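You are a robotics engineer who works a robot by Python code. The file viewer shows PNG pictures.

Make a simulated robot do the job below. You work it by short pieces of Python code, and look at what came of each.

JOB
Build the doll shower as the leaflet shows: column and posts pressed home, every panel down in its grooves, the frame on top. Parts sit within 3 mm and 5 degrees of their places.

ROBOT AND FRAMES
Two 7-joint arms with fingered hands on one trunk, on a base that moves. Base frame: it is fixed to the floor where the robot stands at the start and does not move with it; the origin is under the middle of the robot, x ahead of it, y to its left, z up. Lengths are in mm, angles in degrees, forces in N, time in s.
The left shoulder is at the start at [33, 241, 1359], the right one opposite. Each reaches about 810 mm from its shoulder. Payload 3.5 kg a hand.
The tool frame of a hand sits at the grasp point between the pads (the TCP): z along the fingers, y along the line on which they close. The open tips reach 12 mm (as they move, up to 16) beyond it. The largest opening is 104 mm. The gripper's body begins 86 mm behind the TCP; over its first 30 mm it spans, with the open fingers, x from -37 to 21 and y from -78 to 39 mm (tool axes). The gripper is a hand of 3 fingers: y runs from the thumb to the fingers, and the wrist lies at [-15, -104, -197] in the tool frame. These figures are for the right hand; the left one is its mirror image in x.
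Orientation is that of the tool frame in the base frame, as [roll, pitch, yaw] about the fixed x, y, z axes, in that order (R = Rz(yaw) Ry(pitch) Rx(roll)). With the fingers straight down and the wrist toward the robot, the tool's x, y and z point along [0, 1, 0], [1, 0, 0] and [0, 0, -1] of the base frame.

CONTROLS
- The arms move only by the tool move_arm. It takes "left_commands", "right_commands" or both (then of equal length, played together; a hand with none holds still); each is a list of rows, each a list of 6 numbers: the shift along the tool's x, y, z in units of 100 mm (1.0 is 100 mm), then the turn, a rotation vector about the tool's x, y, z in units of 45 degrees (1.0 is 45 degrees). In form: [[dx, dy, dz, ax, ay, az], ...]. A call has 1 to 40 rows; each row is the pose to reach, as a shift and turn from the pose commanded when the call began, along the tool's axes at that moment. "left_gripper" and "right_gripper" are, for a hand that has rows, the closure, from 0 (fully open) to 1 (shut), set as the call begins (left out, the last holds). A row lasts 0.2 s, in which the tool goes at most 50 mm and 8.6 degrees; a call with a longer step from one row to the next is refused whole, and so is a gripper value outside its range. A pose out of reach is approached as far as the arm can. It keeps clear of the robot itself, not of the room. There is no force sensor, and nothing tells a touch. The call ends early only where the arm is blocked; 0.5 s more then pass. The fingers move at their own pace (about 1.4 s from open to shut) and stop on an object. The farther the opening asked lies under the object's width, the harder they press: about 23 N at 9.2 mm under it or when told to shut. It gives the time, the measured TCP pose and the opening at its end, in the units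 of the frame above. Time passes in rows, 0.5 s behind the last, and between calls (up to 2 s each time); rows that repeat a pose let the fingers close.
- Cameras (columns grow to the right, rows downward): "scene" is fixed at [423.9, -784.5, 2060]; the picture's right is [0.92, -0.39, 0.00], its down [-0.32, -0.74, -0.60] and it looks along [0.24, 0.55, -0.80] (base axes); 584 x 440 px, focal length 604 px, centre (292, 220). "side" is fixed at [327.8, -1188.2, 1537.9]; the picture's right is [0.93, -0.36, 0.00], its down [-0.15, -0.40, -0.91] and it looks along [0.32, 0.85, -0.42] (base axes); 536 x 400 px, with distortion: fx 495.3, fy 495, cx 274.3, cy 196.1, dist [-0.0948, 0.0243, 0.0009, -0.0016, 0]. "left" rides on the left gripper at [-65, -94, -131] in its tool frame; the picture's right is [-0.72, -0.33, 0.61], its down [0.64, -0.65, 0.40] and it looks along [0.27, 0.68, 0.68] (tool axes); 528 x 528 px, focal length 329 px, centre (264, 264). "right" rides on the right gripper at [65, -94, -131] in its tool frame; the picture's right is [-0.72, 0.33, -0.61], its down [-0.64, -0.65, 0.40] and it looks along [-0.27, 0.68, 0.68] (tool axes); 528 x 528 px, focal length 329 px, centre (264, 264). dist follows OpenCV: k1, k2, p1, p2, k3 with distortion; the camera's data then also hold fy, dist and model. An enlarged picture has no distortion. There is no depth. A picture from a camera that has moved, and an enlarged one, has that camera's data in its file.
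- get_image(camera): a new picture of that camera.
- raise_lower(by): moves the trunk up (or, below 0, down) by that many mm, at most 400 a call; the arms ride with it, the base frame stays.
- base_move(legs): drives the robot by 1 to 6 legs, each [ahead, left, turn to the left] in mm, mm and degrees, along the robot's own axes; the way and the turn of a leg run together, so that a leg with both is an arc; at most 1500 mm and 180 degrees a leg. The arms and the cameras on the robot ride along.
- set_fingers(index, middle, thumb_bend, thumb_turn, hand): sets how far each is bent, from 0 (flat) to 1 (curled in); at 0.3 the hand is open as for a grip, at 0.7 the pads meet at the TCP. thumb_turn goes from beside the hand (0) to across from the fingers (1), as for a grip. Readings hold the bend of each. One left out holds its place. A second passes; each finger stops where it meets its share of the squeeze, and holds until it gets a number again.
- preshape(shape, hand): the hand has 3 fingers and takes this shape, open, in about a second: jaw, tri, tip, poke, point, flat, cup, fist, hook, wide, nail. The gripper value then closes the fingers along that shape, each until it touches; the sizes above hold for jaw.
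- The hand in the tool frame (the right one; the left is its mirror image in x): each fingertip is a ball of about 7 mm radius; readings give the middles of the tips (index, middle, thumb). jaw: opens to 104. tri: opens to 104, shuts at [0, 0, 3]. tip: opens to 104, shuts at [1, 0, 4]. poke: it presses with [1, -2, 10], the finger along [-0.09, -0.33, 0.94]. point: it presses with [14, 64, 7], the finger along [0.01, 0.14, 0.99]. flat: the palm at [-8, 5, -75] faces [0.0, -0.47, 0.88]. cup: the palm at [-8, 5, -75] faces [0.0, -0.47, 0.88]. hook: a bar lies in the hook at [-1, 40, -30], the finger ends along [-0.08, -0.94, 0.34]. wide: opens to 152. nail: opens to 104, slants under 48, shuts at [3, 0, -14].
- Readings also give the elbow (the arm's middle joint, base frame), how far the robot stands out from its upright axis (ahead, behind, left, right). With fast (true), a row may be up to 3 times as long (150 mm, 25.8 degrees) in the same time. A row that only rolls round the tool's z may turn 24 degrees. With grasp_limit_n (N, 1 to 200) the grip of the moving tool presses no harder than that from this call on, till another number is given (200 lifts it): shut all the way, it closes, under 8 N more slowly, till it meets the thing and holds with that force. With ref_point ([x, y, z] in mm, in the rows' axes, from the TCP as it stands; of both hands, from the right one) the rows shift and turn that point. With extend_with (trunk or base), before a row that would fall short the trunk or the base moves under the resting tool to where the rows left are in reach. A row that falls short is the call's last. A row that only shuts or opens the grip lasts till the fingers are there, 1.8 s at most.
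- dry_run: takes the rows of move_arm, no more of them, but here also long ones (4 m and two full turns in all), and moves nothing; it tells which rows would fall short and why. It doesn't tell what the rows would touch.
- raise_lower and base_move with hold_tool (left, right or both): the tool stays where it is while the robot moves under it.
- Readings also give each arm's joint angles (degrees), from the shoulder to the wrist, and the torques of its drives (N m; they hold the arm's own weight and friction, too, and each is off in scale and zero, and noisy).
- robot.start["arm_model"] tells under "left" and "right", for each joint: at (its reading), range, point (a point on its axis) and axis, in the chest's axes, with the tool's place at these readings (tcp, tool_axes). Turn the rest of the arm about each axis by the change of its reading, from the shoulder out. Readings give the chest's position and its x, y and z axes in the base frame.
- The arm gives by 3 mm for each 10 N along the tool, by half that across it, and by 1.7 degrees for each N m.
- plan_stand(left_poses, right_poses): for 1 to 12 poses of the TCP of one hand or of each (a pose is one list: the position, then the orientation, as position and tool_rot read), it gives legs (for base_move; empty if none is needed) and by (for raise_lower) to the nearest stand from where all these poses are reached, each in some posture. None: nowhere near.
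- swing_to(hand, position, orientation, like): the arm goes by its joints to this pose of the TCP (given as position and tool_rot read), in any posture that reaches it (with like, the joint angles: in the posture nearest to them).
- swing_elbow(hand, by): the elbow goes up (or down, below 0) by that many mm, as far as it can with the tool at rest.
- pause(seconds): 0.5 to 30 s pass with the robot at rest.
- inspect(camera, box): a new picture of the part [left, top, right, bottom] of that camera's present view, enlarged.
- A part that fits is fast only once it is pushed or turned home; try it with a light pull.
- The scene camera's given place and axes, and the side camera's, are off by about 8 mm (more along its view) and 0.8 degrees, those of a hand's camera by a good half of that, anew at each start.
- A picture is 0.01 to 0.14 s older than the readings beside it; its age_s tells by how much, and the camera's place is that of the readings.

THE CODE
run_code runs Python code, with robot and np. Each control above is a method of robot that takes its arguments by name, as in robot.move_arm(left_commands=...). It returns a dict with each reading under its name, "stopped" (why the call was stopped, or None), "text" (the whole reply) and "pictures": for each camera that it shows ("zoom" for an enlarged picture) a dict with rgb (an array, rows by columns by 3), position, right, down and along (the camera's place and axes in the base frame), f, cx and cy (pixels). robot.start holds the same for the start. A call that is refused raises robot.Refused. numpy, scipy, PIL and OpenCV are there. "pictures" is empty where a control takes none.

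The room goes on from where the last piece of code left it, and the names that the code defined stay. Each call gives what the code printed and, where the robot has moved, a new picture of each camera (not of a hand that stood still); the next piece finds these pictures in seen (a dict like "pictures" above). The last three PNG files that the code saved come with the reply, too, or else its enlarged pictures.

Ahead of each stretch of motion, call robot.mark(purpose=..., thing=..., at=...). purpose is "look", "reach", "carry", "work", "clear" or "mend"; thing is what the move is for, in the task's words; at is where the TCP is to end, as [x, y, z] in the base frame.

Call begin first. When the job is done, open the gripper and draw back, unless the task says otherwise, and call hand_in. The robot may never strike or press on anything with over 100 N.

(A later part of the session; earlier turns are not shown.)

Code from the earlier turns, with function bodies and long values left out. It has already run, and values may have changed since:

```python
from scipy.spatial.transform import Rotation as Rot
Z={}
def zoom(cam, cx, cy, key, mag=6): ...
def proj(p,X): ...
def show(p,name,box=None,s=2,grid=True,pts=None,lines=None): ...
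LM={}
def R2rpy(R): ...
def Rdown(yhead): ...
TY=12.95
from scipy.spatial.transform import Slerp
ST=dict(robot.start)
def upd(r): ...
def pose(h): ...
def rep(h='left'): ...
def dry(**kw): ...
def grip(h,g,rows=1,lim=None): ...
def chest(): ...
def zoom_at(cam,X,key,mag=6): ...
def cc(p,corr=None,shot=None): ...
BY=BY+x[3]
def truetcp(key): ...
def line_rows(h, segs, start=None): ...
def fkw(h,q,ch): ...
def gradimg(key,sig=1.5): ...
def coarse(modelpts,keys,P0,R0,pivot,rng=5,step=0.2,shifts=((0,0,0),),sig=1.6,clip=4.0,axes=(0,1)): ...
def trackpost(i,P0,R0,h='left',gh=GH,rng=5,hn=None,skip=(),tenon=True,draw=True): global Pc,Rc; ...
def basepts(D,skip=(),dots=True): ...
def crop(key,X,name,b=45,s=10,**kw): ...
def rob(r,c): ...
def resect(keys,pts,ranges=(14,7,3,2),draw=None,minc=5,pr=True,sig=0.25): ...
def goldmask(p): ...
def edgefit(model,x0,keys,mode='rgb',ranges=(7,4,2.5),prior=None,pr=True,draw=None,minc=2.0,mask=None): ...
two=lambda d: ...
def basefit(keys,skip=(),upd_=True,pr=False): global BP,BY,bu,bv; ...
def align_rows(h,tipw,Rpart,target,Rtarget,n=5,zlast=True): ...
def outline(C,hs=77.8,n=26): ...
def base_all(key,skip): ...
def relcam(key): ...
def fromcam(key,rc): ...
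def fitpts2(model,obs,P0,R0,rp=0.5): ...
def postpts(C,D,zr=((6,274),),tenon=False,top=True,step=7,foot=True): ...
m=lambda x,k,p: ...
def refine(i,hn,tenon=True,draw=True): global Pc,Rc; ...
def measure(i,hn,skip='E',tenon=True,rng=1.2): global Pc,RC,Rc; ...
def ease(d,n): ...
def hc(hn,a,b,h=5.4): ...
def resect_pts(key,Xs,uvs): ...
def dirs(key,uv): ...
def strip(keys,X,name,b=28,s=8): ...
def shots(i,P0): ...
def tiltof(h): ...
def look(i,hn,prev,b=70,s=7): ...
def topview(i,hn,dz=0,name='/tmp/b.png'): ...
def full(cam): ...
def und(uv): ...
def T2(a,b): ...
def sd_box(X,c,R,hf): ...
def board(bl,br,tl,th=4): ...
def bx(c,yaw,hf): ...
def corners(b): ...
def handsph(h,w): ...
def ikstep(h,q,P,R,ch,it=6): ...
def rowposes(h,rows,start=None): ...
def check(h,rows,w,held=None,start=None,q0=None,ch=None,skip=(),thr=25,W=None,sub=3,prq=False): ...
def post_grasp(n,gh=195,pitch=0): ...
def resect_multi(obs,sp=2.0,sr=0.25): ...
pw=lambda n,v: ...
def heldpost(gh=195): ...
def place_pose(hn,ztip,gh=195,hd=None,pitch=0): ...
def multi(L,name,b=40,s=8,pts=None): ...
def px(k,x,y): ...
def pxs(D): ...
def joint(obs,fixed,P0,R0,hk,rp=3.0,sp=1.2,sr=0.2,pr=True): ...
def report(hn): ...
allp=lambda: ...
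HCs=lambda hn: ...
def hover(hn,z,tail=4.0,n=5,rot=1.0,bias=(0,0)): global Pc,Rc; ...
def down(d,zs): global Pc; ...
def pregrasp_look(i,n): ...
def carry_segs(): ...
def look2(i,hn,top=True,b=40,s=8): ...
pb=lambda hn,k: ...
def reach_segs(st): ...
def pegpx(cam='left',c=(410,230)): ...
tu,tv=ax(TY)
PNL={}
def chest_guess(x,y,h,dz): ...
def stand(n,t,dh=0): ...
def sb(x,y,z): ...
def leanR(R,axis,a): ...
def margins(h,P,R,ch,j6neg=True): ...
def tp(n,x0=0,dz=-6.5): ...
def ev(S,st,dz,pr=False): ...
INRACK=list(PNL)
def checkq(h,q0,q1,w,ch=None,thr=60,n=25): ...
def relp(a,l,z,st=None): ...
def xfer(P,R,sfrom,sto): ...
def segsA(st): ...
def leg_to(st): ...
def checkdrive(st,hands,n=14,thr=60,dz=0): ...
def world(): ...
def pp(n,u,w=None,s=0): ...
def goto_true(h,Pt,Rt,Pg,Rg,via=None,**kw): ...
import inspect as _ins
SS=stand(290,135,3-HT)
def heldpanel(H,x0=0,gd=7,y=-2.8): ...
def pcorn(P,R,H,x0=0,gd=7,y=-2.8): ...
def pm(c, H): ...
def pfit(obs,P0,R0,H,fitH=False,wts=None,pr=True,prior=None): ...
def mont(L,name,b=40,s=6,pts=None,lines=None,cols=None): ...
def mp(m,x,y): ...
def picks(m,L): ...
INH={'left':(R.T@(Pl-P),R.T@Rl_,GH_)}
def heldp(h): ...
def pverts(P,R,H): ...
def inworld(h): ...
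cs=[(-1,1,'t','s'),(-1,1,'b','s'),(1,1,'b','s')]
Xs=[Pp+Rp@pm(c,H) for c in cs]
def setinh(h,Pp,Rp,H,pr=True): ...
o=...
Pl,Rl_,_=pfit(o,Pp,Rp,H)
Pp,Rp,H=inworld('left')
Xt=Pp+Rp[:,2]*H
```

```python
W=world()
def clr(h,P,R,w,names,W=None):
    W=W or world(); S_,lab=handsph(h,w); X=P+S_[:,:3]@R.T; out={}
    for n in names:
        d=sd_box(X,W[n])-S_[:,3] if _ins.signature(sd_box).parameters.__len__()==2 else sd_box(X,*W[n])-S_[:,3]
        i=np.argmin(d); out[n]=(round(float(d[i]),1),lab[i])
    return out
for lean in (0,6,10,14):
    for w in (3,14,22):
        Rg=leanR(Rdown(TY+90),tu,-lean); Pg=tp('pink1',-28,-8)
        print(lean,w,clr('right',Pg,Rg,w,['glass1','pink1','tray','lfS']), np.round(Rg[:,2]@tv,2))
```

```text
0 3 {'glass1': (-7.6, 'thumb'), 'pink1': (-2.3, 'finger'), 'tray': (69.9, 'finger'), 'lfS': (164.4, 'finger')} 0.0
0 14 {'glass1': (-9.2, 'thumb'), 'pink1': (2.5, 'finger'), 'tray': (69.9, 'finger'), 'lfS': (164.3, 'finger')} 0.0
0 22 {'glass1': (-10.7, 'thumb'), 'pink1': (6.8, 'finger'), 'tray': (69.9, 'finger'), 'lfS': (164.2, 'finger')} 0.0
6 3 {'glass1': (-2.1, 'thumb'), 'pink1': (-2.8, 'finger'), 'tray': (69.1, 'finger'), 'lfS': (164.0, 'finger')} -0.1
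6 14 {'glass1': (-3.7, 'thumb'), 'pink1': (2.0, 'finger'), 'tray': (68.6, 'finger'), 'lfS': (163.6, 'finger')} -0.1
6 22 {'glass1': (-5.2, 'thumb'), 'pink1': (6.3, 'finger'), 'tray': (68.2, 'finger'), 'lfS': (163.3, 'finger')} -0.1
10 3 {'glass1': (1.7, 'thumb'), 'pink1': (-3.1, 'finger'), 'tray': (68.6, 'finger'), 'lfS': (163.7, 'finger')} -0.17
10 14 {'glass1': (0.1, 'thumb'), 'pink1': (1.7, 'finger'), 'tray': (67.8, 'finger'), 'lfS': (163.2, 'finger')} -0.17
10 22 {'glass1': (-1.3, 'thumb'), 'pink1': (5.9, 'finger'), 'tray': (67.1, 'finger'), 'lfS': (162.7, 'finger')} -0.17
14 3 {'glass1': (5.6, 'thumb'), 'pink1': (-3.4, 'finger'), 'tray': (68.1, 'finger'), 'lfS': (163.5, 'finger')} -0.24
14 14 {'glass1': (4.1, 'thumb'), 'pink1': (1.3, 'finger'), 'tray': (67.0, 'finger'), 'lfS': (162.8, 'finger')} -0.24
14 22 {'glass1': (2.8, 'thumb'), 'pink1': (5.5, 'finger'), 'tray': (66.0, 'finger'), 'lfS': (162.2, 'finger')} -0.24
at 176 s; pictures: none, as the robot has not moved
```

```python
def worldplus(*hs):
    W=world()
    for h in hs:
        Pp,Rp,H=inworld(h); W['held_'+h]=(Pp+Rp[:,2]*H/2,Rp,np.array([60,1.5,H/2]))
    return W
Rg=leanR(Rdown(TY+90-8),tu,-14); Pg=tp('pink1',-28,-7.5)
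for w in (3,16): print(w,clr('right',Pg,Rg,w,['glass1','pink1']))
P0,R0=pose('right')
Pv=Pg-Rg[:,2]*28
def mid(Ra,Rb,f): return Slerp([0,1],Rot.from_matrix([Ra,Rb]))(f).as_matrix()
for via1,via2 in [((925,-620,1010),(900,-400,1030)),((940,-620,1020),(910,-400,1030))]:
    wps=[(np.array(via1,float),mid(R0,Rg,0.35)),(np.array(via2,float),mid(R0,Rg,0.85)),(Pg-Rg[:,2]*100+[0,0,10],Rg),(Pv,Rg)]
    rows=line_rows('right',[(wps,dict(v=40,blend=35))]); print(len(rows))
    check('right',rows,30,None,W=worldplus('left'),prq=True,thr=50)
dry(right=rows)
```

```text
3 {'glass1': (6.1, 'thumb'), 'pink1': (-3.1, 'finger')}
16 {'glass1': (4.3, 'thumb'), 'pink1': (2.4, 'finger')}
18
    3 [ 907. -689.  974.] [-21.  36.  27. 138.  54. -53. -35.] el [ 516. -882. 1010.] err 0.0
    6 [ 920. -583. 1012.] [ 20.  47.  -6. 135.  52. -79. -16.] el [ 679. -867. 1035.] err 0.0
    9 [ 908. -467. 1024.] [ 49.  29. -31. 121.  54. -97. -13.] el [ 777. -751. 1049.] err 0.0
    12 [ 883. -354. 1019.] [  62.   11.  -45.  100.   55. -100.  -13.] el [ 807. -643. 1079.] err 0.0
    15 [ 853. -269.  979.] [ 64.  -3. -53.  82.  52. -94. -16.] el [ 792. -571. 1087.] err 0.0
    18 [ 853. -273.  918.] [ 59.  -1. -56.  79.  50. -87. -19.] el [ 779. -582. 1061.] err 0.0
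check 18 rows: glass1/thumb 9@18, pink1/finger 18@18, glass1/egg 19@18, pink1/thumb 22@18, glass1/finger 43@13 | q end [ 59.  -1. -56.  79.  50. -87. -19.] err 0.0
19
    3 [ 912. -695.  975.] [-21.  36.  28. 137.  54. -52. -35.] el [ 516. -882. 1011.] err 0.0
    6 [ 935. -598. 1018.] [ 18.  49.  -3. 134.  54. -75. -18.] el [ 673. -876. 1041.] err 0.0
    9 [ 922. -488. 1026.] [ 47.  33. -28. 122.  54. -94. -14.] el [ 771. -774. 1051.] err 0.0
    12 [ 900. -379. 1024.] [  61.   15.  -42.  102.   56. -100.  -15.] el [ 809. -666. 1078.] err 0.0
    15 [ 860. -283.  998.] [ 65.  -0. -51.  85.  54. -96. -14.] el [ 799. -582. 1092.] err 0.0
    18 [ 853. -272.  926.] [ 60.  -1. -56.  80.  50. -88. -19.] el [ 781. -580. 1065.] err 0.0
    19 [ 853. -273.  918.] [ 59.  -1. -56.  79.  50. -87. -19.] el [ 780. -583. 1061.] err 0.0
check 19 rows: glass1/thumb 9@19, pink1/finger 18@19, glass1/egg 19@19, pink1/thumb 22@19, glass1/finger 42@14 | q end [ 59.  -1. -56.  79.  50. -87. -19.] err 0.0
dry: every row is in reach
right fingertips at the last pose, as now bent (base frame): [[843.0, -218.0, 899.0], [860.0, -216.0, 898.0], [858.0, -331.0, 928.0]]
at 176 s; pictures: scene, side
```

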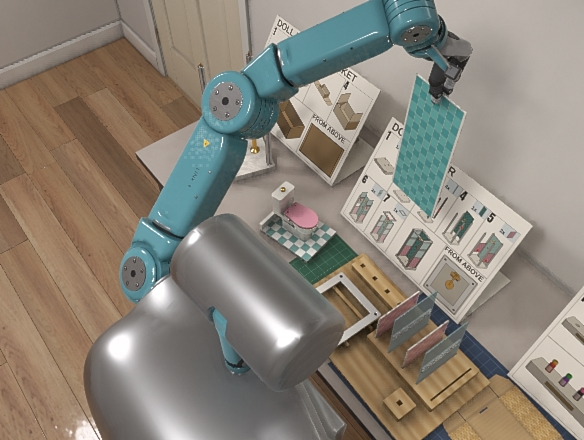

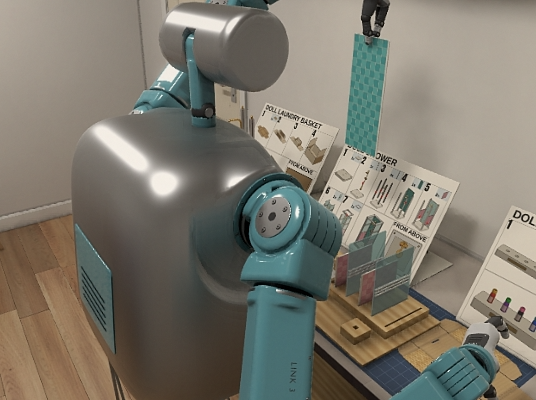

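```python
Pv=Pg-Rg[:,2]*34+tv*2
wps=[(np.array((935,-620,1018.)),mid(R0,Rg,0.35)),(np.array((905,-400,1030.)),mid(R0,Rg,0.85)),(Pg-Rg[:,2]*100+[0,0,10],Rg),(Pv,Rg)]
rows=line_rows('right',[(wps,dict(v=40,blend=35))]); print(len(rows))
check('right',rows,18,None,W=worldplus('left'),thr=30)
robot.mark(purpose='reach',thing='first pink side panel',at=[float(v) for v in np.round(Pg)])
r=robot.move_arm(right_commands=rows,right_gripper=0.83); upd(r); rep('right'); rep('left'); print(Pv,R2rpy(Rg))
```

```text
18
check 18 rows: glass1/thumb 16@18, pink1/finger 21@18, pink1/thumb 22@18, glass1/egg 26@18 | q end [ 59.  -2. -56.  79.  50. -87. -19.] err 0.0
t 179.8 right [852.6, -269.6, 921.3] [-166.0, 2.2, -175.1] w 17.8 
  q [63.8, 0.9, -62.5, 79.5, 55.3, -83.3, -14.9] tq [11.48, -1.35, 4.73, 4.34, 0.07, 0.37, -0.03] elbow [793.3, -588.9, 1078.1] 
  tips [[5.6, 15.9, 3.1], [-10.7, 15.7, 3.2], [0.1, -17.0, 3.0]] base [429.2, -459.9, 15.6] chest [464.5, -448.7, 1231.2] [0.104, 0.0287, 0.9942]
t 179.8 left [940.7, -172.6, 1391.3] [-180.0, -0.3, 110.4] w 0.0 
  q [142.2, 12.7, -101.7, 48.2, 100.4, -90.6, 38.3] tq [13.15, 1.05, 3.8, -2.2, -0.57, 0.62, 0.07] elbow [614.7, -118.8, 1442.3] 
  tips [[-5.9, 3.5, 3.7], [10.6, 6.6, 2.3], [-1.1, -8.9, 2.7]] base [429.2, -459.9, 15.6] chest [464.5, -448.7, 1231.2] [0.104, 0.0287, 0.9942]
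[ 852.23 -269.87  923.4 ] [-166.13    1.93 -174.82]
at 180 s; pictures: scene, right, side
```

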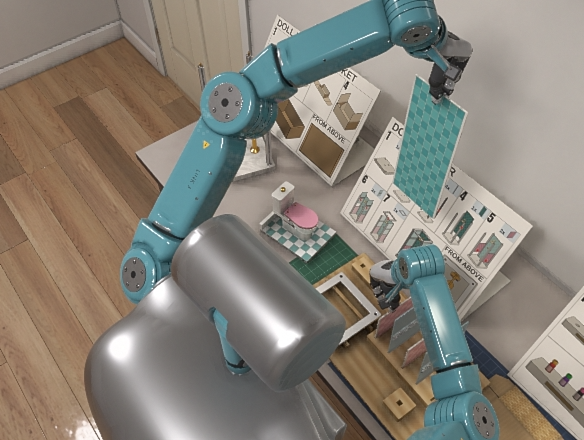

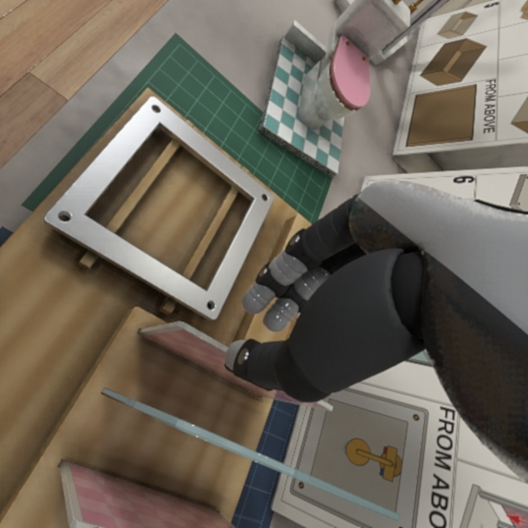

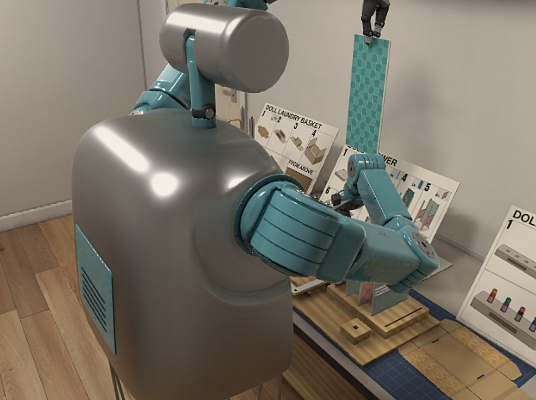

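```python
Z['r65']=full('right'); Z['l65']=full('left')
def rackpose(n):
    d=PNL[n]; return d['S'],d['R'],d['h']
L=[];pts=[]
for n,sx in [('pink1',-1),('pink1',1),('glass1',-1),('glass1',1),('pink2',-1)]:
    S_,R_,h_=rackpose(n); X=S_+R_@pm((sx,-1,'t','e'),h_); k='r65'+n[0]+n[-1]+('F' if sx<0 else 'B'); zoom_at('right',X,k); L.append((k,X)); pts+=list(pverts(S_,R_,h_))
for nm in ['fFL','fFR','fBR','fBL']: print(nm,LM[nm])
X=LM['fFL']; zoom_at('right',X,'r65f1'); L.append(('r65f1',X)); X=LM['fFR']; zoom_at('right',X,'r65f2'); L.append(('r65f2',X)); X=LM['fBL']; zoom_at('right',X,'r65f3'); L.append(('r65f3',X))
pts+=[LM[n] for n in ['fFL','fFR','fBR','fBL']]
mont(L,'/tmp/a.png',b=75,s=3,pts=pts,cols=4)
show(Z['l65'],'/tmp/b.png',s=2,pts=pverts(*inworld('left')))
```

```text
fFL [ 701.09 -137.08  807.89]
fFR [ 729.68 -261.83  807.92]
fBR [ 854.3  -233.21  807.89]
fBL [ 825.75 -108.56  807.89]
at 180 s; pictures: a.png, b.png
```

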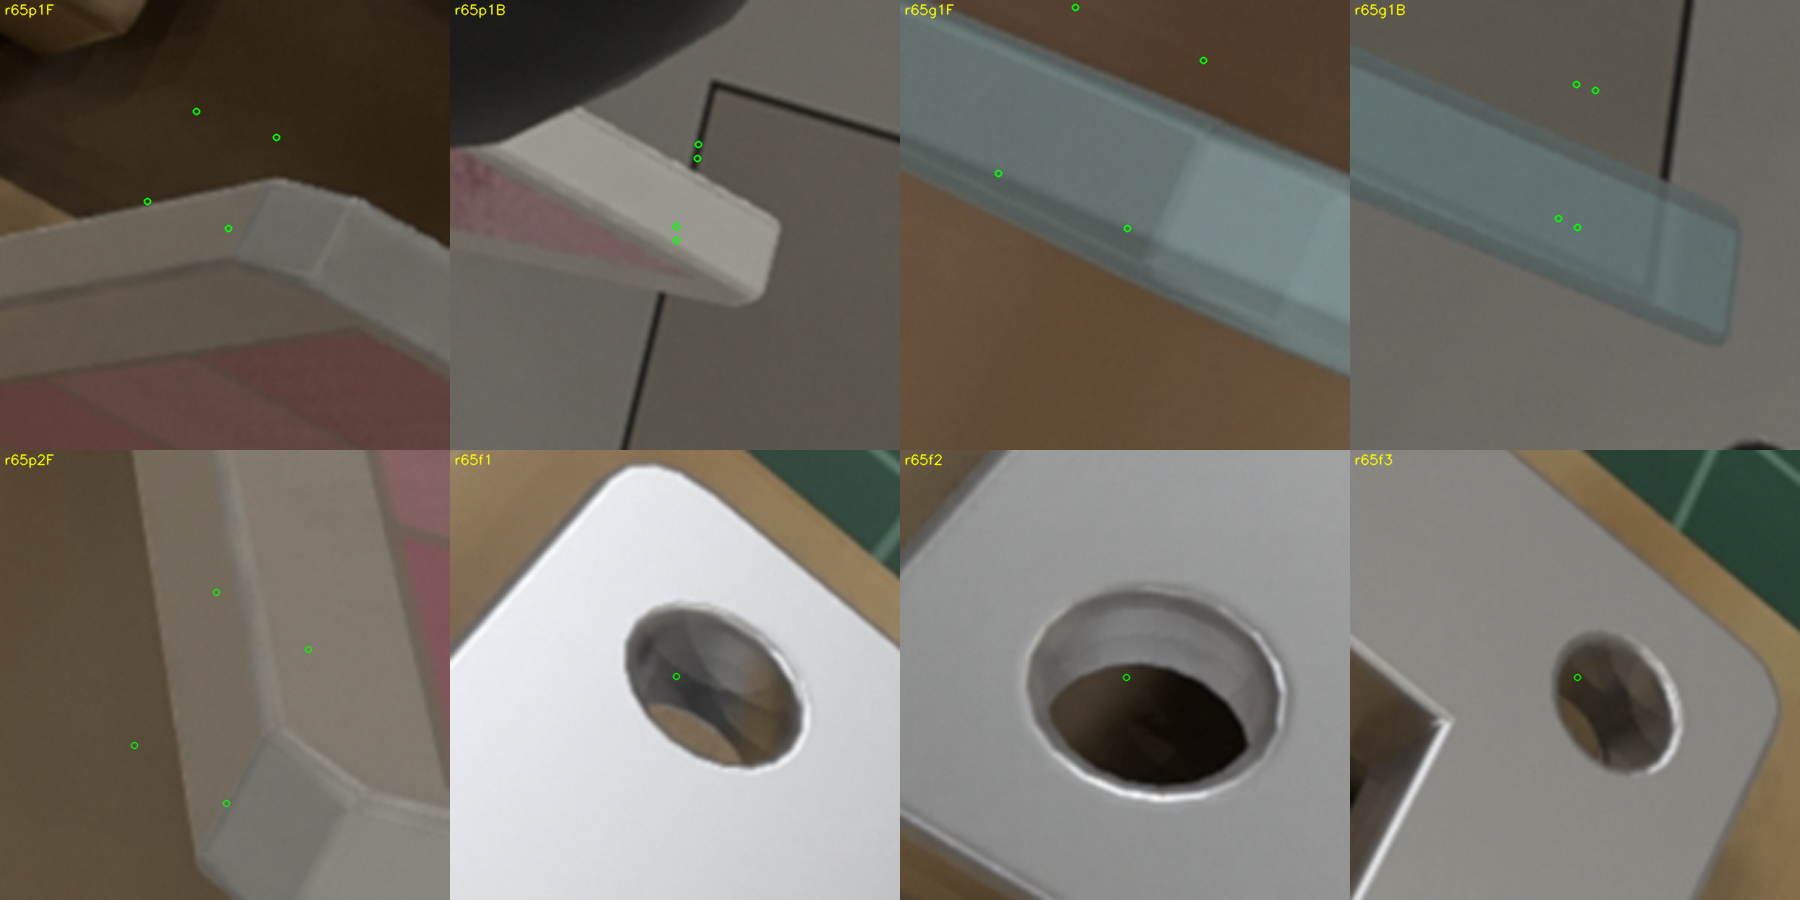

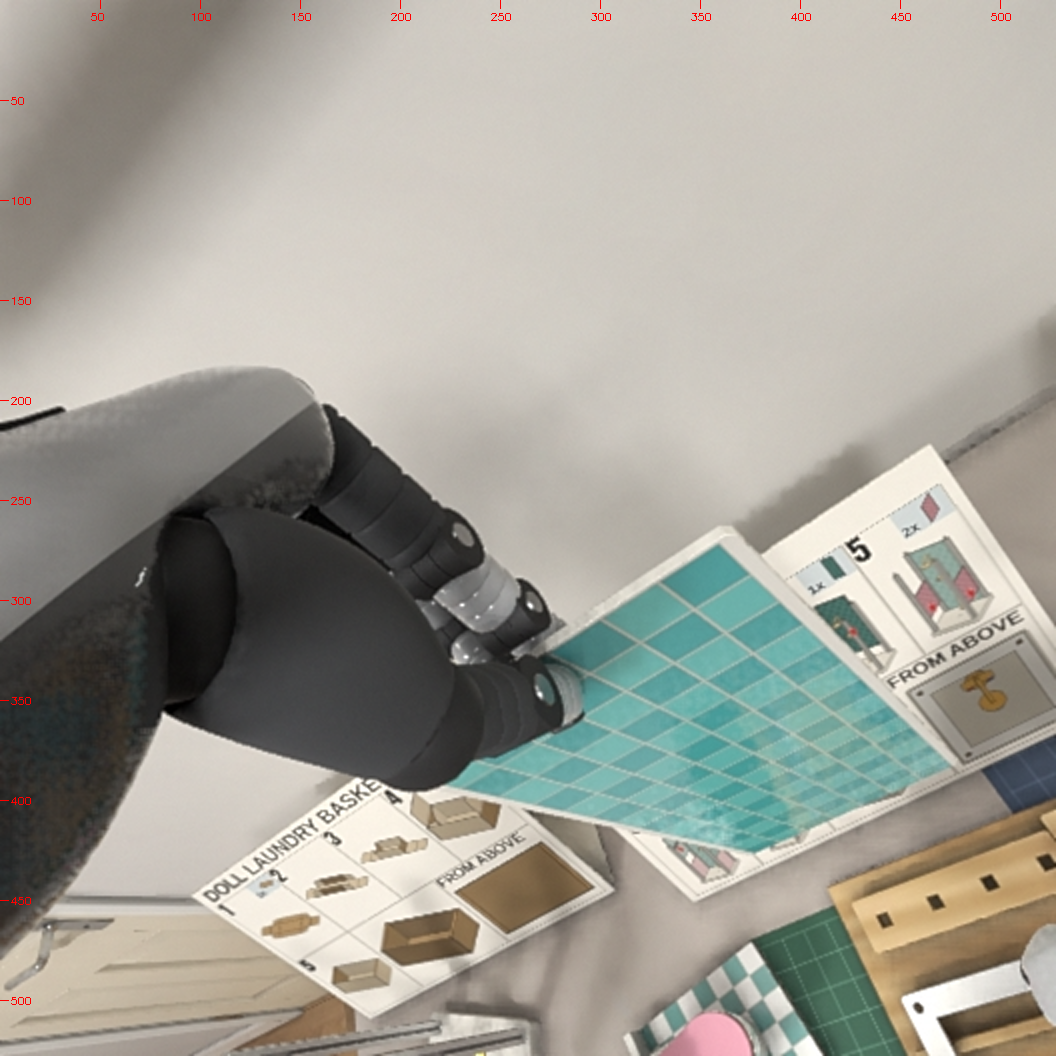

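```python
def rk(n,c): S_,R_,h_=rackpose(n); return S_+R_@pm(c,h_)
Lp=[(rk('pink1',(-1,1,'t','s')),272,180),(rk('pink1',(-1,1,'t','e')),355,200),(rk('pink1',(-1,-1,'t','s')),233,260),(rk('pink1',(-1,-1,'t','e')),314,278),
(rk('pink1',(1,1,'t','e')),780,222),(rk('pink1',(1,-1,'t','e')),762,293),(rk('glass1',(-1,1,'t','s')),1210,120),(rk('glass1',(-1,-1,'t','s')),1143,275),(rk('glass1',(1,1,'t','e')),1742,220),(rk('glass1',(1,-1,'t','e')),1722,347),
(rk('pink2',(-1,1,'t','s')),278,728),(rk('pink2',(-1,-1,'t','s')),197,860),(LM['fFL'],717,686),(LM['fFR'],1156,691),(LM['fBL'],1617,703)]
def rs(m,Lp,sp=2.0,sr=0.3):
    obs={}
    for X,x,y in Lp:
        k,uv=mp(m,x,y); obs.setdefault(k,[]).append((X,uv))
    resect_multi(obs,sp,sr); return obs
obs=rs('a',Lp)
for k,v in obs.items():
    p=cc(Z[k]); print(k,[np.round((np.ravel(proj(p,X))-uv)*np.linalg.norm(X-p['position'])/p['f'],1).tolist() for X,uv in v])
Pt,Rt=truetcp('r65p1F'); P,R=pose('right'); print(Pt-P,np.degrees(Rot.from_matrix(Rt@R.T).as_rotvec()))
```

```text
resect [-3.91 -0.8   1.98  0.19  0.27 -0.18] [ 0.12 -0.47  0.07 -0.26 -0.18 -0.12 -0.15  0.18 -0.01 -0.4  -0.14  0.11  0.12 -0.   -0.1   0.33 -0.14 -0.42 -0.04  0.   -0.03 -0.09 -0.12  0.72  0.25  0.01
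  0.18  0.22  0.2   0.02]
r65p1F [[0.1, -0.5], [0.1, -0.3], [-0.2, -0.1], [-0.1, 0.2]]
r65p1B [[-0.0, -0.4], [-0.1, 0.1]]
r65g1F [[0.1, -0.0], [-0.1, 0.3]]
r65g1B [[-0.1, -0.4], [-0.0, 0.0]]
r65p2F [[-0.0, -0.1], [-0.1, 0.7]]
r65f1 [[0.2, 0.0]]
r65f2 [[0.2, 0.2]]
r65f3 [[0.2, 0.0]]
[-2.08  2.38 -1.43] [ 0.45 -0.33  0.15]
at 180 s; pictures: none, as the robot has not moved
```

```python
Pg=tp('pink1',-28,-8.5)+tv*2.3
print(clr('right',Pg,Rg,18,['glass1','pink1']))
Pcmd=Pg-(Pt-P); Rcmd=(Rt@R.T).T@Rg
rows=line_rows('right',[([(Pcmd,Rcmd)],dict(v=12))]); print(len(rows))
robot.mark(purpose='reach',thing='first pink side panel',at=[float(v) for v in np.round(Pg)])
r=robot.move_arm(right_commands=rows); upd(r); print(pose('right')[0]-Pcmd)
Z['r66']=full('right')
if np.linalg.norm(pose('right')[0]-Pcmd)<2.5:
    grip('right',1.0,lim=10)
rep('right'); rep('left'); show(Z['r66'],'/tmp/a.png',s=2)
```

```text
{'glass1': (6.3, 'thumb'), 'pink1': (5.7, 'finger')}
6
[-0.18 -0.53  0.66]
t 182.7 right [855.9, -280.3, 891.6] [-165.7, 1.6, -174.5] w 2.0 
  q [61.0, 2.6, -63.3, 78.2, 55.0, -80.4, -17.9] tq [12.05, -1.17, 4.69, 4.05, 0.09, 0.27, -0.07] elbow [791.4, -597.1, 1064.9] 
  tips [[6.5, 4.8, 4.4], [-10.3, 7.3, 4.3], [0.0, -9.5, 2.8]] base [429.1, -459.9, 15.6] chest [464.4, -448.7, 1231.2] [0.104, 0.0287, 0.9942]
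t 182.7 left [940.7, -172.5, 1391.3] [-180.0, -0.3, 110.4] w 0.0 
  q [142.2, 12.7, -101.7, 48.2, 100.4, -90.6, 38.3] tq [13.2, 0.62, 3.88, -2.32, -0.59, 0.63, 0.06] elbow [614.7, -118.8, 1442.3] 
  tips [[-5.9, 3.5, 3.7], [9.7, 5.7, 2.5], [-1.1, -8.9, 2.7]] base [429.1, -459.9, 15.6] chest [464.4, -448.7, 1231.2] [0.104, 0.0287, 0.9942]
at 183 s; pictures: scene, right, side, a.png
```

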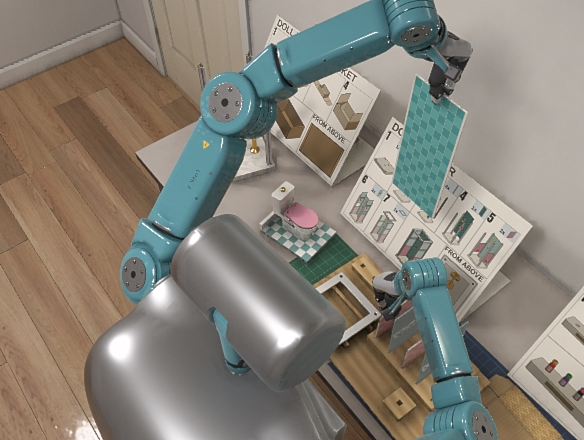

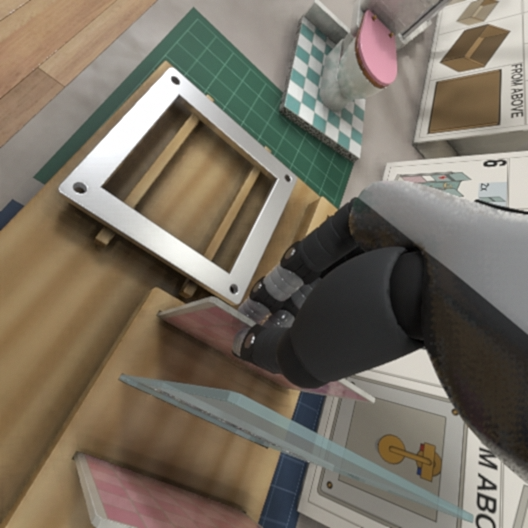

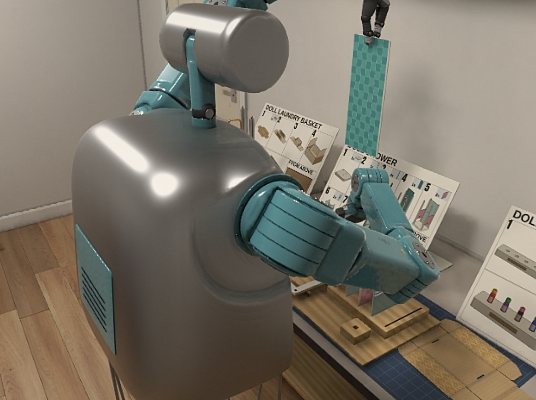

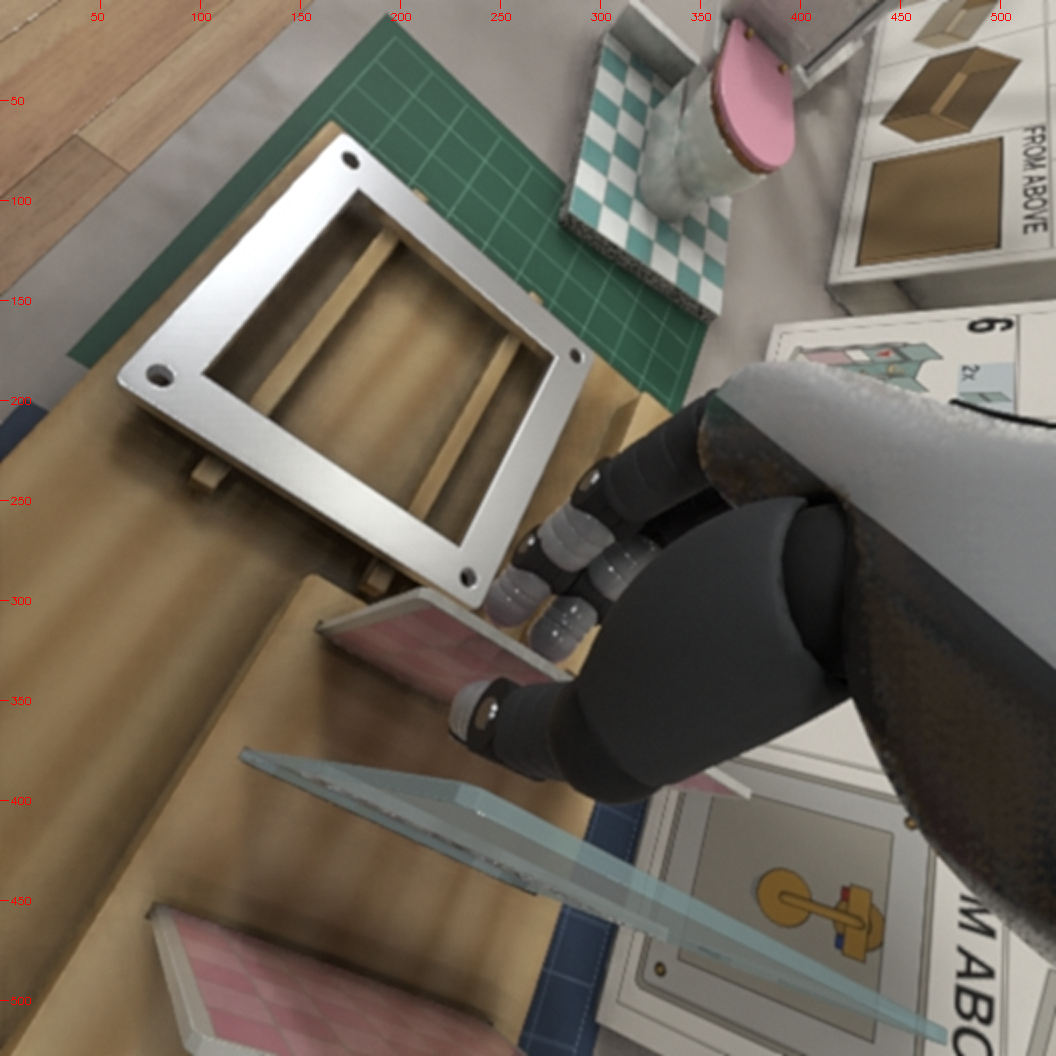

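```python
chS=chest_guess(SS[0],SS[1],SS[2],-130)
def armsph(h,P,R,ch,w=3,held=None):
    m=margins(h,P,R,ch); 
    return m
print(margins('right',sb(60,-190,400),Rdown(BY+82),chS))
print(fkw('right',np.array(ST['right_joint angles']),chest()))
print(chest())
```

```text
(array([116.68,  22.98, -91.35,  68.61, 122.93, -70.23, -29.33]), array([ 592.63, -108.26, 1328.01]), np.float64(41.0718111191258))
(array([ 855.35, -279.33,  891.03]), array([[-1.  , -0.09,  0.05],
       [-0.1 ,  0.97, -0.24],
       [-0.03, -0.24, -0.97]]), array([[ 529.65, -610.69, 1229.06],
       [ 547.45, -675.29, 1229.07],
       [ 619.8 , -659.66, 1176.99],
       [ 789.76, -596.17, 1065.3 ],
       [ 830.42, -511.88, 1066.61],
       [ 869.61, -331.32, 1108.11],
       [ 868.97, -309.9 , 1057.43]]))
(array([ 464.4, -448.7, 1231.2]), array([[ 0.96, -0.27,  0.1 ],
       [ 0.26,  0.96,  0.03],
       [-0.11, -0.  ,  0.99]]))
at 183 s; pictures: none, as the robot has not moved
```

```python
def bodysph(h,P,R,ch,w=3,held=None,q=None):
    if q is None: q=margins(h,P,R,ch)[0]
    _,_,J=fkw(h,np.array(q,float),ch); S_,lab=handsph(h,w)
    A=[np.c_[P+S_[:,:3]@R.T,S_[:,3]]]
    if held is not None: A.append(np.c_[P+held[:,:3]@R.T,held[:,3]+5])
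    for a,b,r_ in [(J[1],J[3],58),(J[3],J[5],45),(J[5],J[6],40)]:
        A.append(np.array([list(a+(b-a)*t)+[r_] for t in np.linspace(0,1,10)]))
    return np.vstack(A),q
def los(C,X,S_,skip=0):
    d=X-C; L=np.linalg.norm(d); d=d/L; t=np.clip((S_[:,:3]-C)@d,0,L)
    m=np.linalg.norm(S_[:,:3]-C-t[:,None]*d,axis=1)-S_[:,3]
    m=m[np.linalg.norm(S_[:,:3]-C,axis=1)>skip]
    return round(float(m.min()))
CS=cc(Z['sc63'])['position']; CD=cc(Z['sd63'])['position']
hp=heldpanel(109,-28)
for xyz,yw in [((60,-190,400),82),((40,-200,330),82),((-28,-200,400),82),((-60,-200,330),82),((-100,-220,300),82),((-100,-220,300),60),((-140,-160,330),60),((-28,-230,280),100),((-140,-200,260),82),((-200,-200,300),82)]:
    P=sb(*xyz);R=Rdown(BY+yw); S_,q=bodysph('right',P,R,chS,held=hp)
    Cc=P+R@np.array([65,-94,-131.]); out=[]
    for X in (sb(64,-60,282),sb(64,60,282)):
        v=R.T@(X-Cc); al=v@[-0.27,0.68,0.68]
        out.append((los(CS,X,S_),los(CD,X,S_),los(Cc,X,S_,45),np.round(264+329*np.array([v@[-0.72,0.33,-0.61],v@[-0.64,-0.65,0.40]])/al).tolist()))
    print(xyz,yw,np.round(q),out)
```

```text
(60, -190, 400) 82 [117.  23. -91.  69. 123. -70. -29.] [(-40, -2, 13, [223.0, 251.0]), (-15, 16, 33, [252.0, 183.0])]
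(40, -200, 330) 82 [111.  30. -94.  83. 117. -61. -25.] [(-21, 0, 11, [284.0, 223.0]), (25, 6, 25, [304.0, 155.0])]
(-28, -200, 400) 82 [121.  34. -91.  96. 120. -64. -13.] [(-6, 1, -3, [288.0, 288.0]), (-38, -2, 6, [304.0, 220.0])]
(-60, -200, 330) 82 [114.  38. -92. 110. 108. -56.  -4.] [(10, 0, -5, [356.0, 280.0]), (5, 11, -7, [361.0, 207.0])]
(-100, -220, 300) 82 [ 135.   39. -120.  123.  117.  -35.   -6.] [(47, 39, -5, [405.0, 275.0]), (59, 52, -11, [401.0, 205.0])]
(-100, -220, 300) 60 [ 90.  41. -67. 130.  77. -77.  36.] [(81, 17, -6, [362.0, 204.0]), (89, 14, 24, [342.0, 126.0])]
(-140, -160, 330) 60 [122.  30. -93. 129.  84. -59.  53.] [(87, 78, -3, [374.0, 274.0]), (100, 51, 1, [353.0, 189.0])]
(-28, -230, 280) 100 [ 99.  39. -85.  98. 114. -66. -37.] [(-13, 6, -5, [410.0, 275.0]), (46, -19, -10, [424.0, 219.0])]
(-140, -200, 260) 82 [ 117.   40. -105.  131.   90.  -43.   18.] [(96, 40, -10, [468.0, 297.0]), (107, 15, -12, [452.0, 218.0])]
(-200, -200, 300) 82 [112.  40. -88. 141.  89. -55.  31.] [(123, 32, -15, [460.0, 336.0]), (138, 7, -10, [447.0, 259.0])]
at 183 s; pictures: none, as the robot has not moved
```

```python
INRACK.remove('pink1')
P0,R0=pose('right')
Pw_,Rw_=xfer(sb(55,-195,405),Rdown(BY+82),SS,ST['robot x, y, heading']); print(Pw_,R2rpy(Rw_))
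Rup=Rdown(TY+82)
segs=[([(P0+[0,0,28]+tv*1.5,R0)],dict(v=9)),([(P0+[0,0,75]+tv*12,mid(R0,Rup,0.3)),(P0+[0,0,185]+tv*5-tu*5,Rup),(np.array([905,-345,1150.]),mid(Rup,Rw_,0.6)),(Pw_,Rw_)],dict(v=35,blend=30))]
rows=line_rows('right',segs); print(len(rows))
Pp=PNL['pink1']['S']-PNL['pink1']['R'][:,2]*21; setinh('right',Pp-(Pt-P),PNL['pink1']['R'],109)
for hl in (heldp('right'),heldpanel(109,-28,8.5,-1.5)):
    check('right',rows,3,hl,W=worldplus('left'),skip=('tray',),thr=50,prq=False)
dry(right=rows)
```

```text
[ 964.04 -365.01 1205.35] [-180.      0.   -179.03]
18
in tool: bottom [ 243.2   454.9  -203.37] top [ 240.37  429.54 -309.34] rot [   0.91  -20.34 -171.2 ]
check 18 rows: glass1/thumb 6@1, glass1/egg 6@1, glass1/finger 39@1 | q end [  91.   12.  -39.   69.   80. -100.  -23.] err 0.0
check 18 rows: glass1/held 6@3, glass1/thumb 6@1, glass1/egg 6@1, table/held 9@1, glass1/finger 39@1 | q end [  91.   12.  -39.   69.   80. -100.  -23.] err 0.0
dry: every row is in reach
right fingertips at the last pose, as now bent (base frame): [[959.0, -360.0, 1201.0], [976.0, -358.0, 1201.0], [965.0, -374.0, 1203.0]]
at 183 s; pictures: scene, side
```

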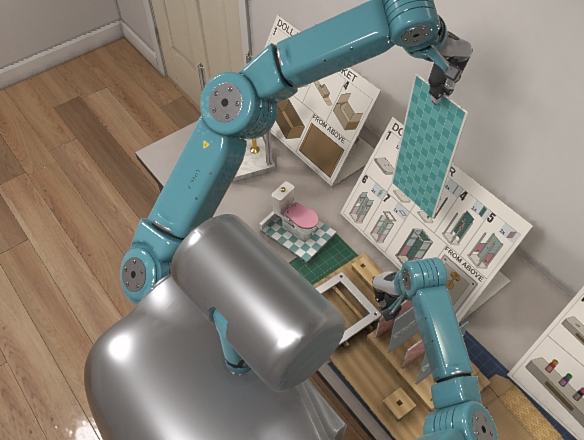

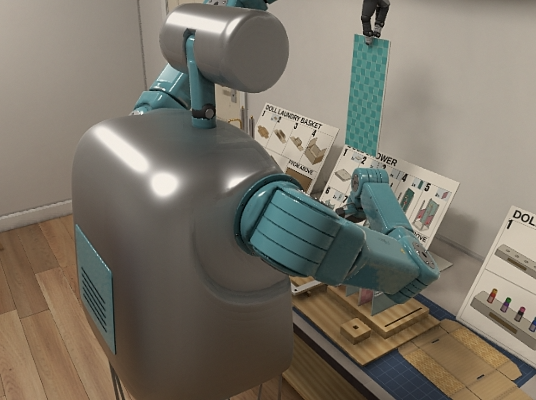

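```python
segs=[([(P0+[0,0,27]+tv*2,R0)],dict(v=9)),([(P0+[0,0,60]+tv*14,mid(R0,Rup,0.35)),(P0+[0,0,185]+tv*8-tu*5,Rup),(np.array([905,-345,1150.]),mid(Rup,Rw_,0.6)),(Pw_,Rw_)],dict(v=32,blend=25))]
rows=line_rows('right',segs); print(len(rows))
check('right',rows,3,heldpanel(109,-28,8.5,-1.5),W=worldplus('left'),skip=('tray',),thr=50)
robot.mark(purpose='carry',thing='first pink side panel',at=[float(v) for v in np.round(Pw_)])
r=robot.move_arm(right_commands=rows); upd(r); rep('right'); rep('left')
Z['r67']=full('right'); Z['l67']=full('left')
```

```text
19
check 19 rows: glass1/thumb 6@1, glass1/egg 6@1, glass1/held 6@3, table/held 9@1, glass1/finger 39@1 | q end [  91.   12.  -39.   69.   80. -100.  -23.] err 0.0
t 187.0 right [965.1, -364.0, 1205.0] [179.9, -0.5, -179.2] w 2.1 
  q [92.8, 13.7, -43.7, 68.5, 84.4, -96.7, -23.1] tq [14.52, 1.37, 3.99, 2.71, 0.24, 0.66, -0.02] elbow [849.9, -648.4, 1232.3] 
  tips [[6.7, 4.7, 4.0], [-11.3, 6.0, 3.6], [0.1, -8.6, 1.9]] base [429.1, -459.9, 15.6] chest [465.0, -449.4, 1232.5] [0.1036, 0.0285, 0.9942]
t 187.0 left [940.8, -172.6, 1391.3] [-180.0, -0.3, 110.4] w 0.0 
  q [142.1, 12.8, -101.7, 48.4, 100.4, -90.5, 38.4] tq [13.13, 0.2, 3.93, -2.44, -0.56, 0.6, 0.05] elbow [613.6, -118.6, 1439.1] 
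  tips [[-5.9, 3.5, 3.7], [9.7, 5.7, 2.5], [-1.1, -8.9, 2.7]] base [429.1, -459.9, 15.6] chest [465.0, -449.4, 1232.5] [0.1036, 0.0285, 0.9942]
at 187 s; pictures: scene, right, side
```

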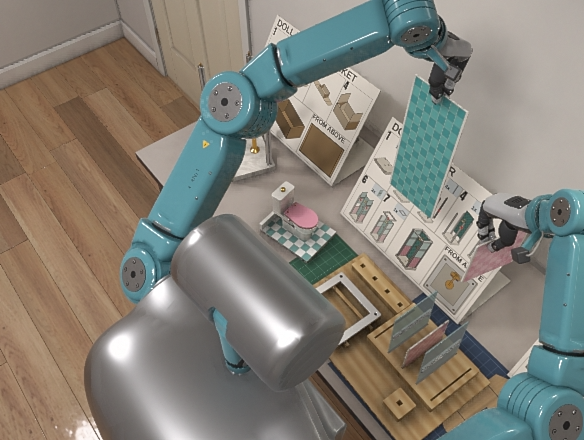

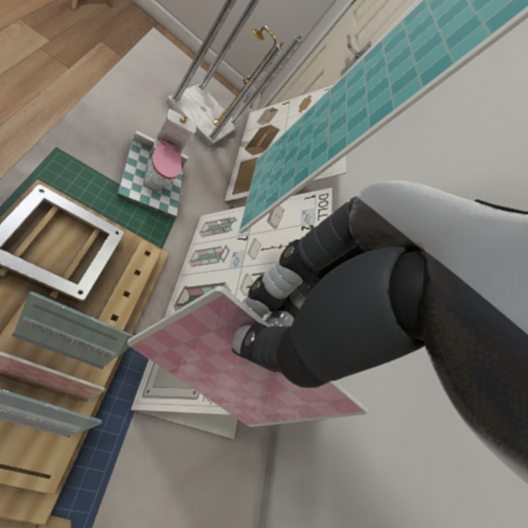

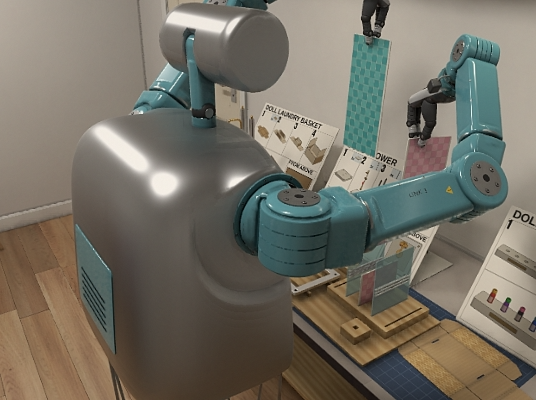

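```python
P,R=pose('right')
# panel frame for the right hand: x = tool x (toward the front), y toward the thumb/camera, z up
INH['right']=(np.array([-28,-1.5,100.5]),np.diag([1,-1,-1.]),109.)
Pp,Rp,H=inworld('right'); L=[]
for k,uv in zip('abcd',[(218,290),(128,343),(247,425),(366,412)]): zoom('right',uv[0],uv[1],'r67'+k); L.append(('r67'+k,(264,264)))
for k,uv in zip('abc',[(363,265),(477,384),(378,424)]): zoom('left',uv[0],uv[1],'l67'+k); L.append(('l67'+k,(264,264)))
mont(L,'/tmp/a.png',b=75,s=3,cols=4)
zoom_at('side',Pp+[0,0,50],'sd67a'); zoom_at('scene',Pp+[0,0,50],'sc67a')
mont([('sd67a',Pp+[0,0,50]),('sc67a',Pp+[0,0,50])],'/tmp/b.png',b=199,s=2,pts=pverts(Pp,Rp,H))
```

```text
Traceback (most recent call last):
  File "code195", line 10, in <module>
    mont([('sd67a',Pp+[0,0,50]),('sc67a',Pp+[0,0,50])],'/tmp/b.png',b=199,s=2,pts=pverts(Pp,Rp,H))
    ~~~~^^^^^^^^^^^^^^^^^^^^^^^^^^^^^^^^^^^^^^^^^^^^^^^^^^^^^^^^^^^^^^^^^^^^^^^^^^^^^^^^^^^^^^^^^^
  File "code179", line 22, in mont
    Image.fromarray(np.vstack([np.hstack(tiles[i:i+cols]) for i in range(0,len(tiles),cols)])).save(name)
                               ~~~~~~~~~^^^^^^^^^^^^^^^^^
ValueError: all the input array dimensions except for the concatenation axis must match exactly, but along dimension 0, the array at index 0 has size 4 and the array at index 1 has size 796
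at 187 s; pictures: a.png
```

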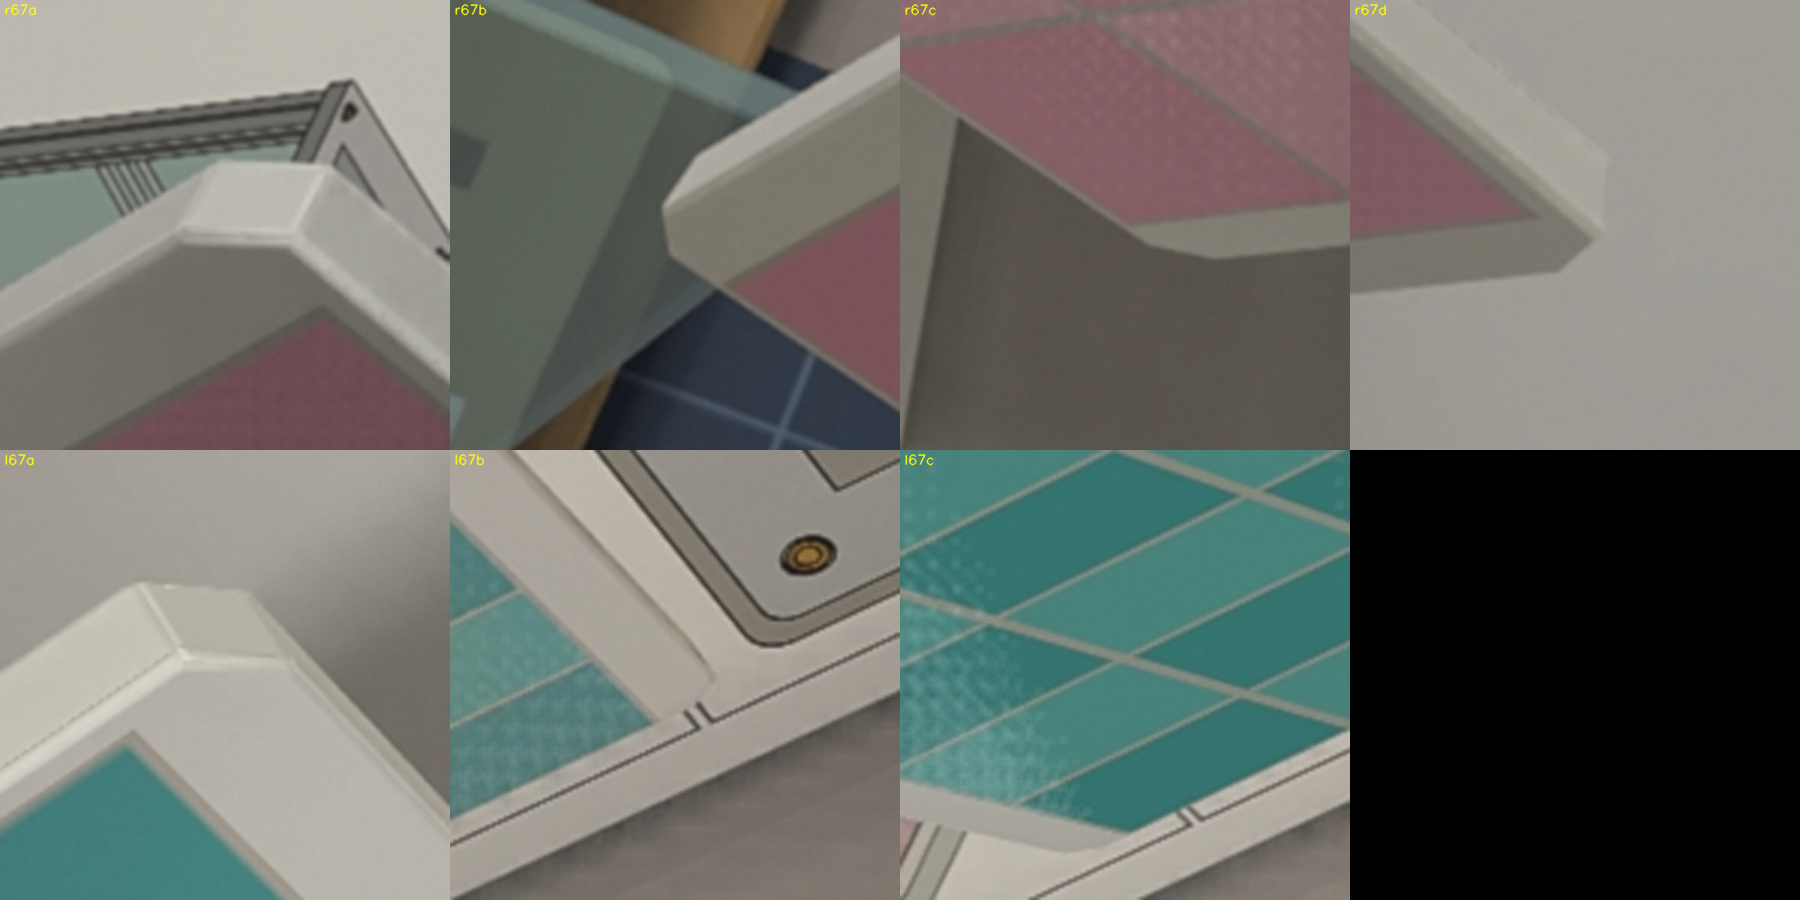

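```python
o=picks('a',[((1,1,'t','s'),181,238),((1,1,'t','e'),294,241),((1,-1,'t','s'),215,160),((1,-1,'t','e'),331,163),((1,1,'b','s'),662,210),((1,1,'b','e'),668,255),((1,-1,'b','s'),693,156),((-1,1,'b','e'),1149,246),((-1,1,'b','s'),1218,260),((-1,1,'t','s'),1557,271),((-1,1,'t','e'),1604,230),((-1,-1,'t','e'),1608,155)])
Pp,Rp,H=inworld('right'); Pp,Rp,H=pfit(o,Pp,Rp,H,True); setinh('right',Pp,Rp,H); print(R2rpy(Rp))
o=picks('a',[((-1,1,'t','e'),182,660),((-1,1,'t','s'),294,663),((-1,-1,'t','e'),139,580),((-1,-1,'t','s'),249,590),((-1,1,'b','s'),714,679),((-1,1,'b','e'),690,703),((1,1,'b','e'),1100,848),((1,1,'b','s'),1065,851)])
Pp,Rp,H=inworld('left'); Pp,Rp,H=pfit(o,Pp,Rp,H); setinh('left',Pp,Rp,H); print(R2rpy(Rp))
checkdrive(SS,{'left':(3,heldp('left')),'right':(3,heldp('right'))})
print(leg_to(SS))
```

```text
res [[0.08, -0.23], [-0.24, 0.25], [0.34, -0.33], [-0.1, 0.14], [-0.45, 0.25], [0.26, 0.13], [0.14, -0.24], [0.24, -0.16], [-0.17, 0.05], [0.7, 0.09], [-0.43, 0.28], [-0.36, -0.25]] H 109.2
in tool: bottom [-21.68  -4.62 101.43] top [-28.59  -0.89  -7.48] rot [ 1.89 -3.66  2.14]
[   1.7    -4.19 -177.11]
res [[0.23, 0.29], [0.04, -0.08], [-0.05, 0.16], [-0.22, -0.38], [0.15, 0.03], [-0.16, -0.0], [0.21, -0.27], [-0.2, 0.26]] H 277.3
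in tool: bottom [  3.4   -8.78 271.19] top [-0.87  1.4  -5.89] rot [ 2.14 -0.79 -5.14]
[  2.2   -0.99 105.25]
drive [-74.4 688.1 -12.6] {('left', 'postC'): (39, 13), ('left', 'pegC'): (27, 12), ('left', 'neck'): (54, 13), ('left', 'postB'): (42, 13), ('left', 'pegB'): (32, 13)}
[-74.3555570328441, 688.0999651472874, -12.6]
at 187 s; pictures: none, as the robot has not moved
```

```python
Pp,Rp,H=inworld('left'); Xt=Pp+Rp[:,2]*H
zoom_at('side',Xt,'sd67b',6); zoom_at('scene',Xt,'sc67b',6)
mont([('sd64a',Xt),('sd67b',Xt),('sc64a',Xt),('sc67b',Xt)],'/tmp/b.png',b=150,s=2,cols=2)
```

```text
at 187 s; pictures: b.png
```

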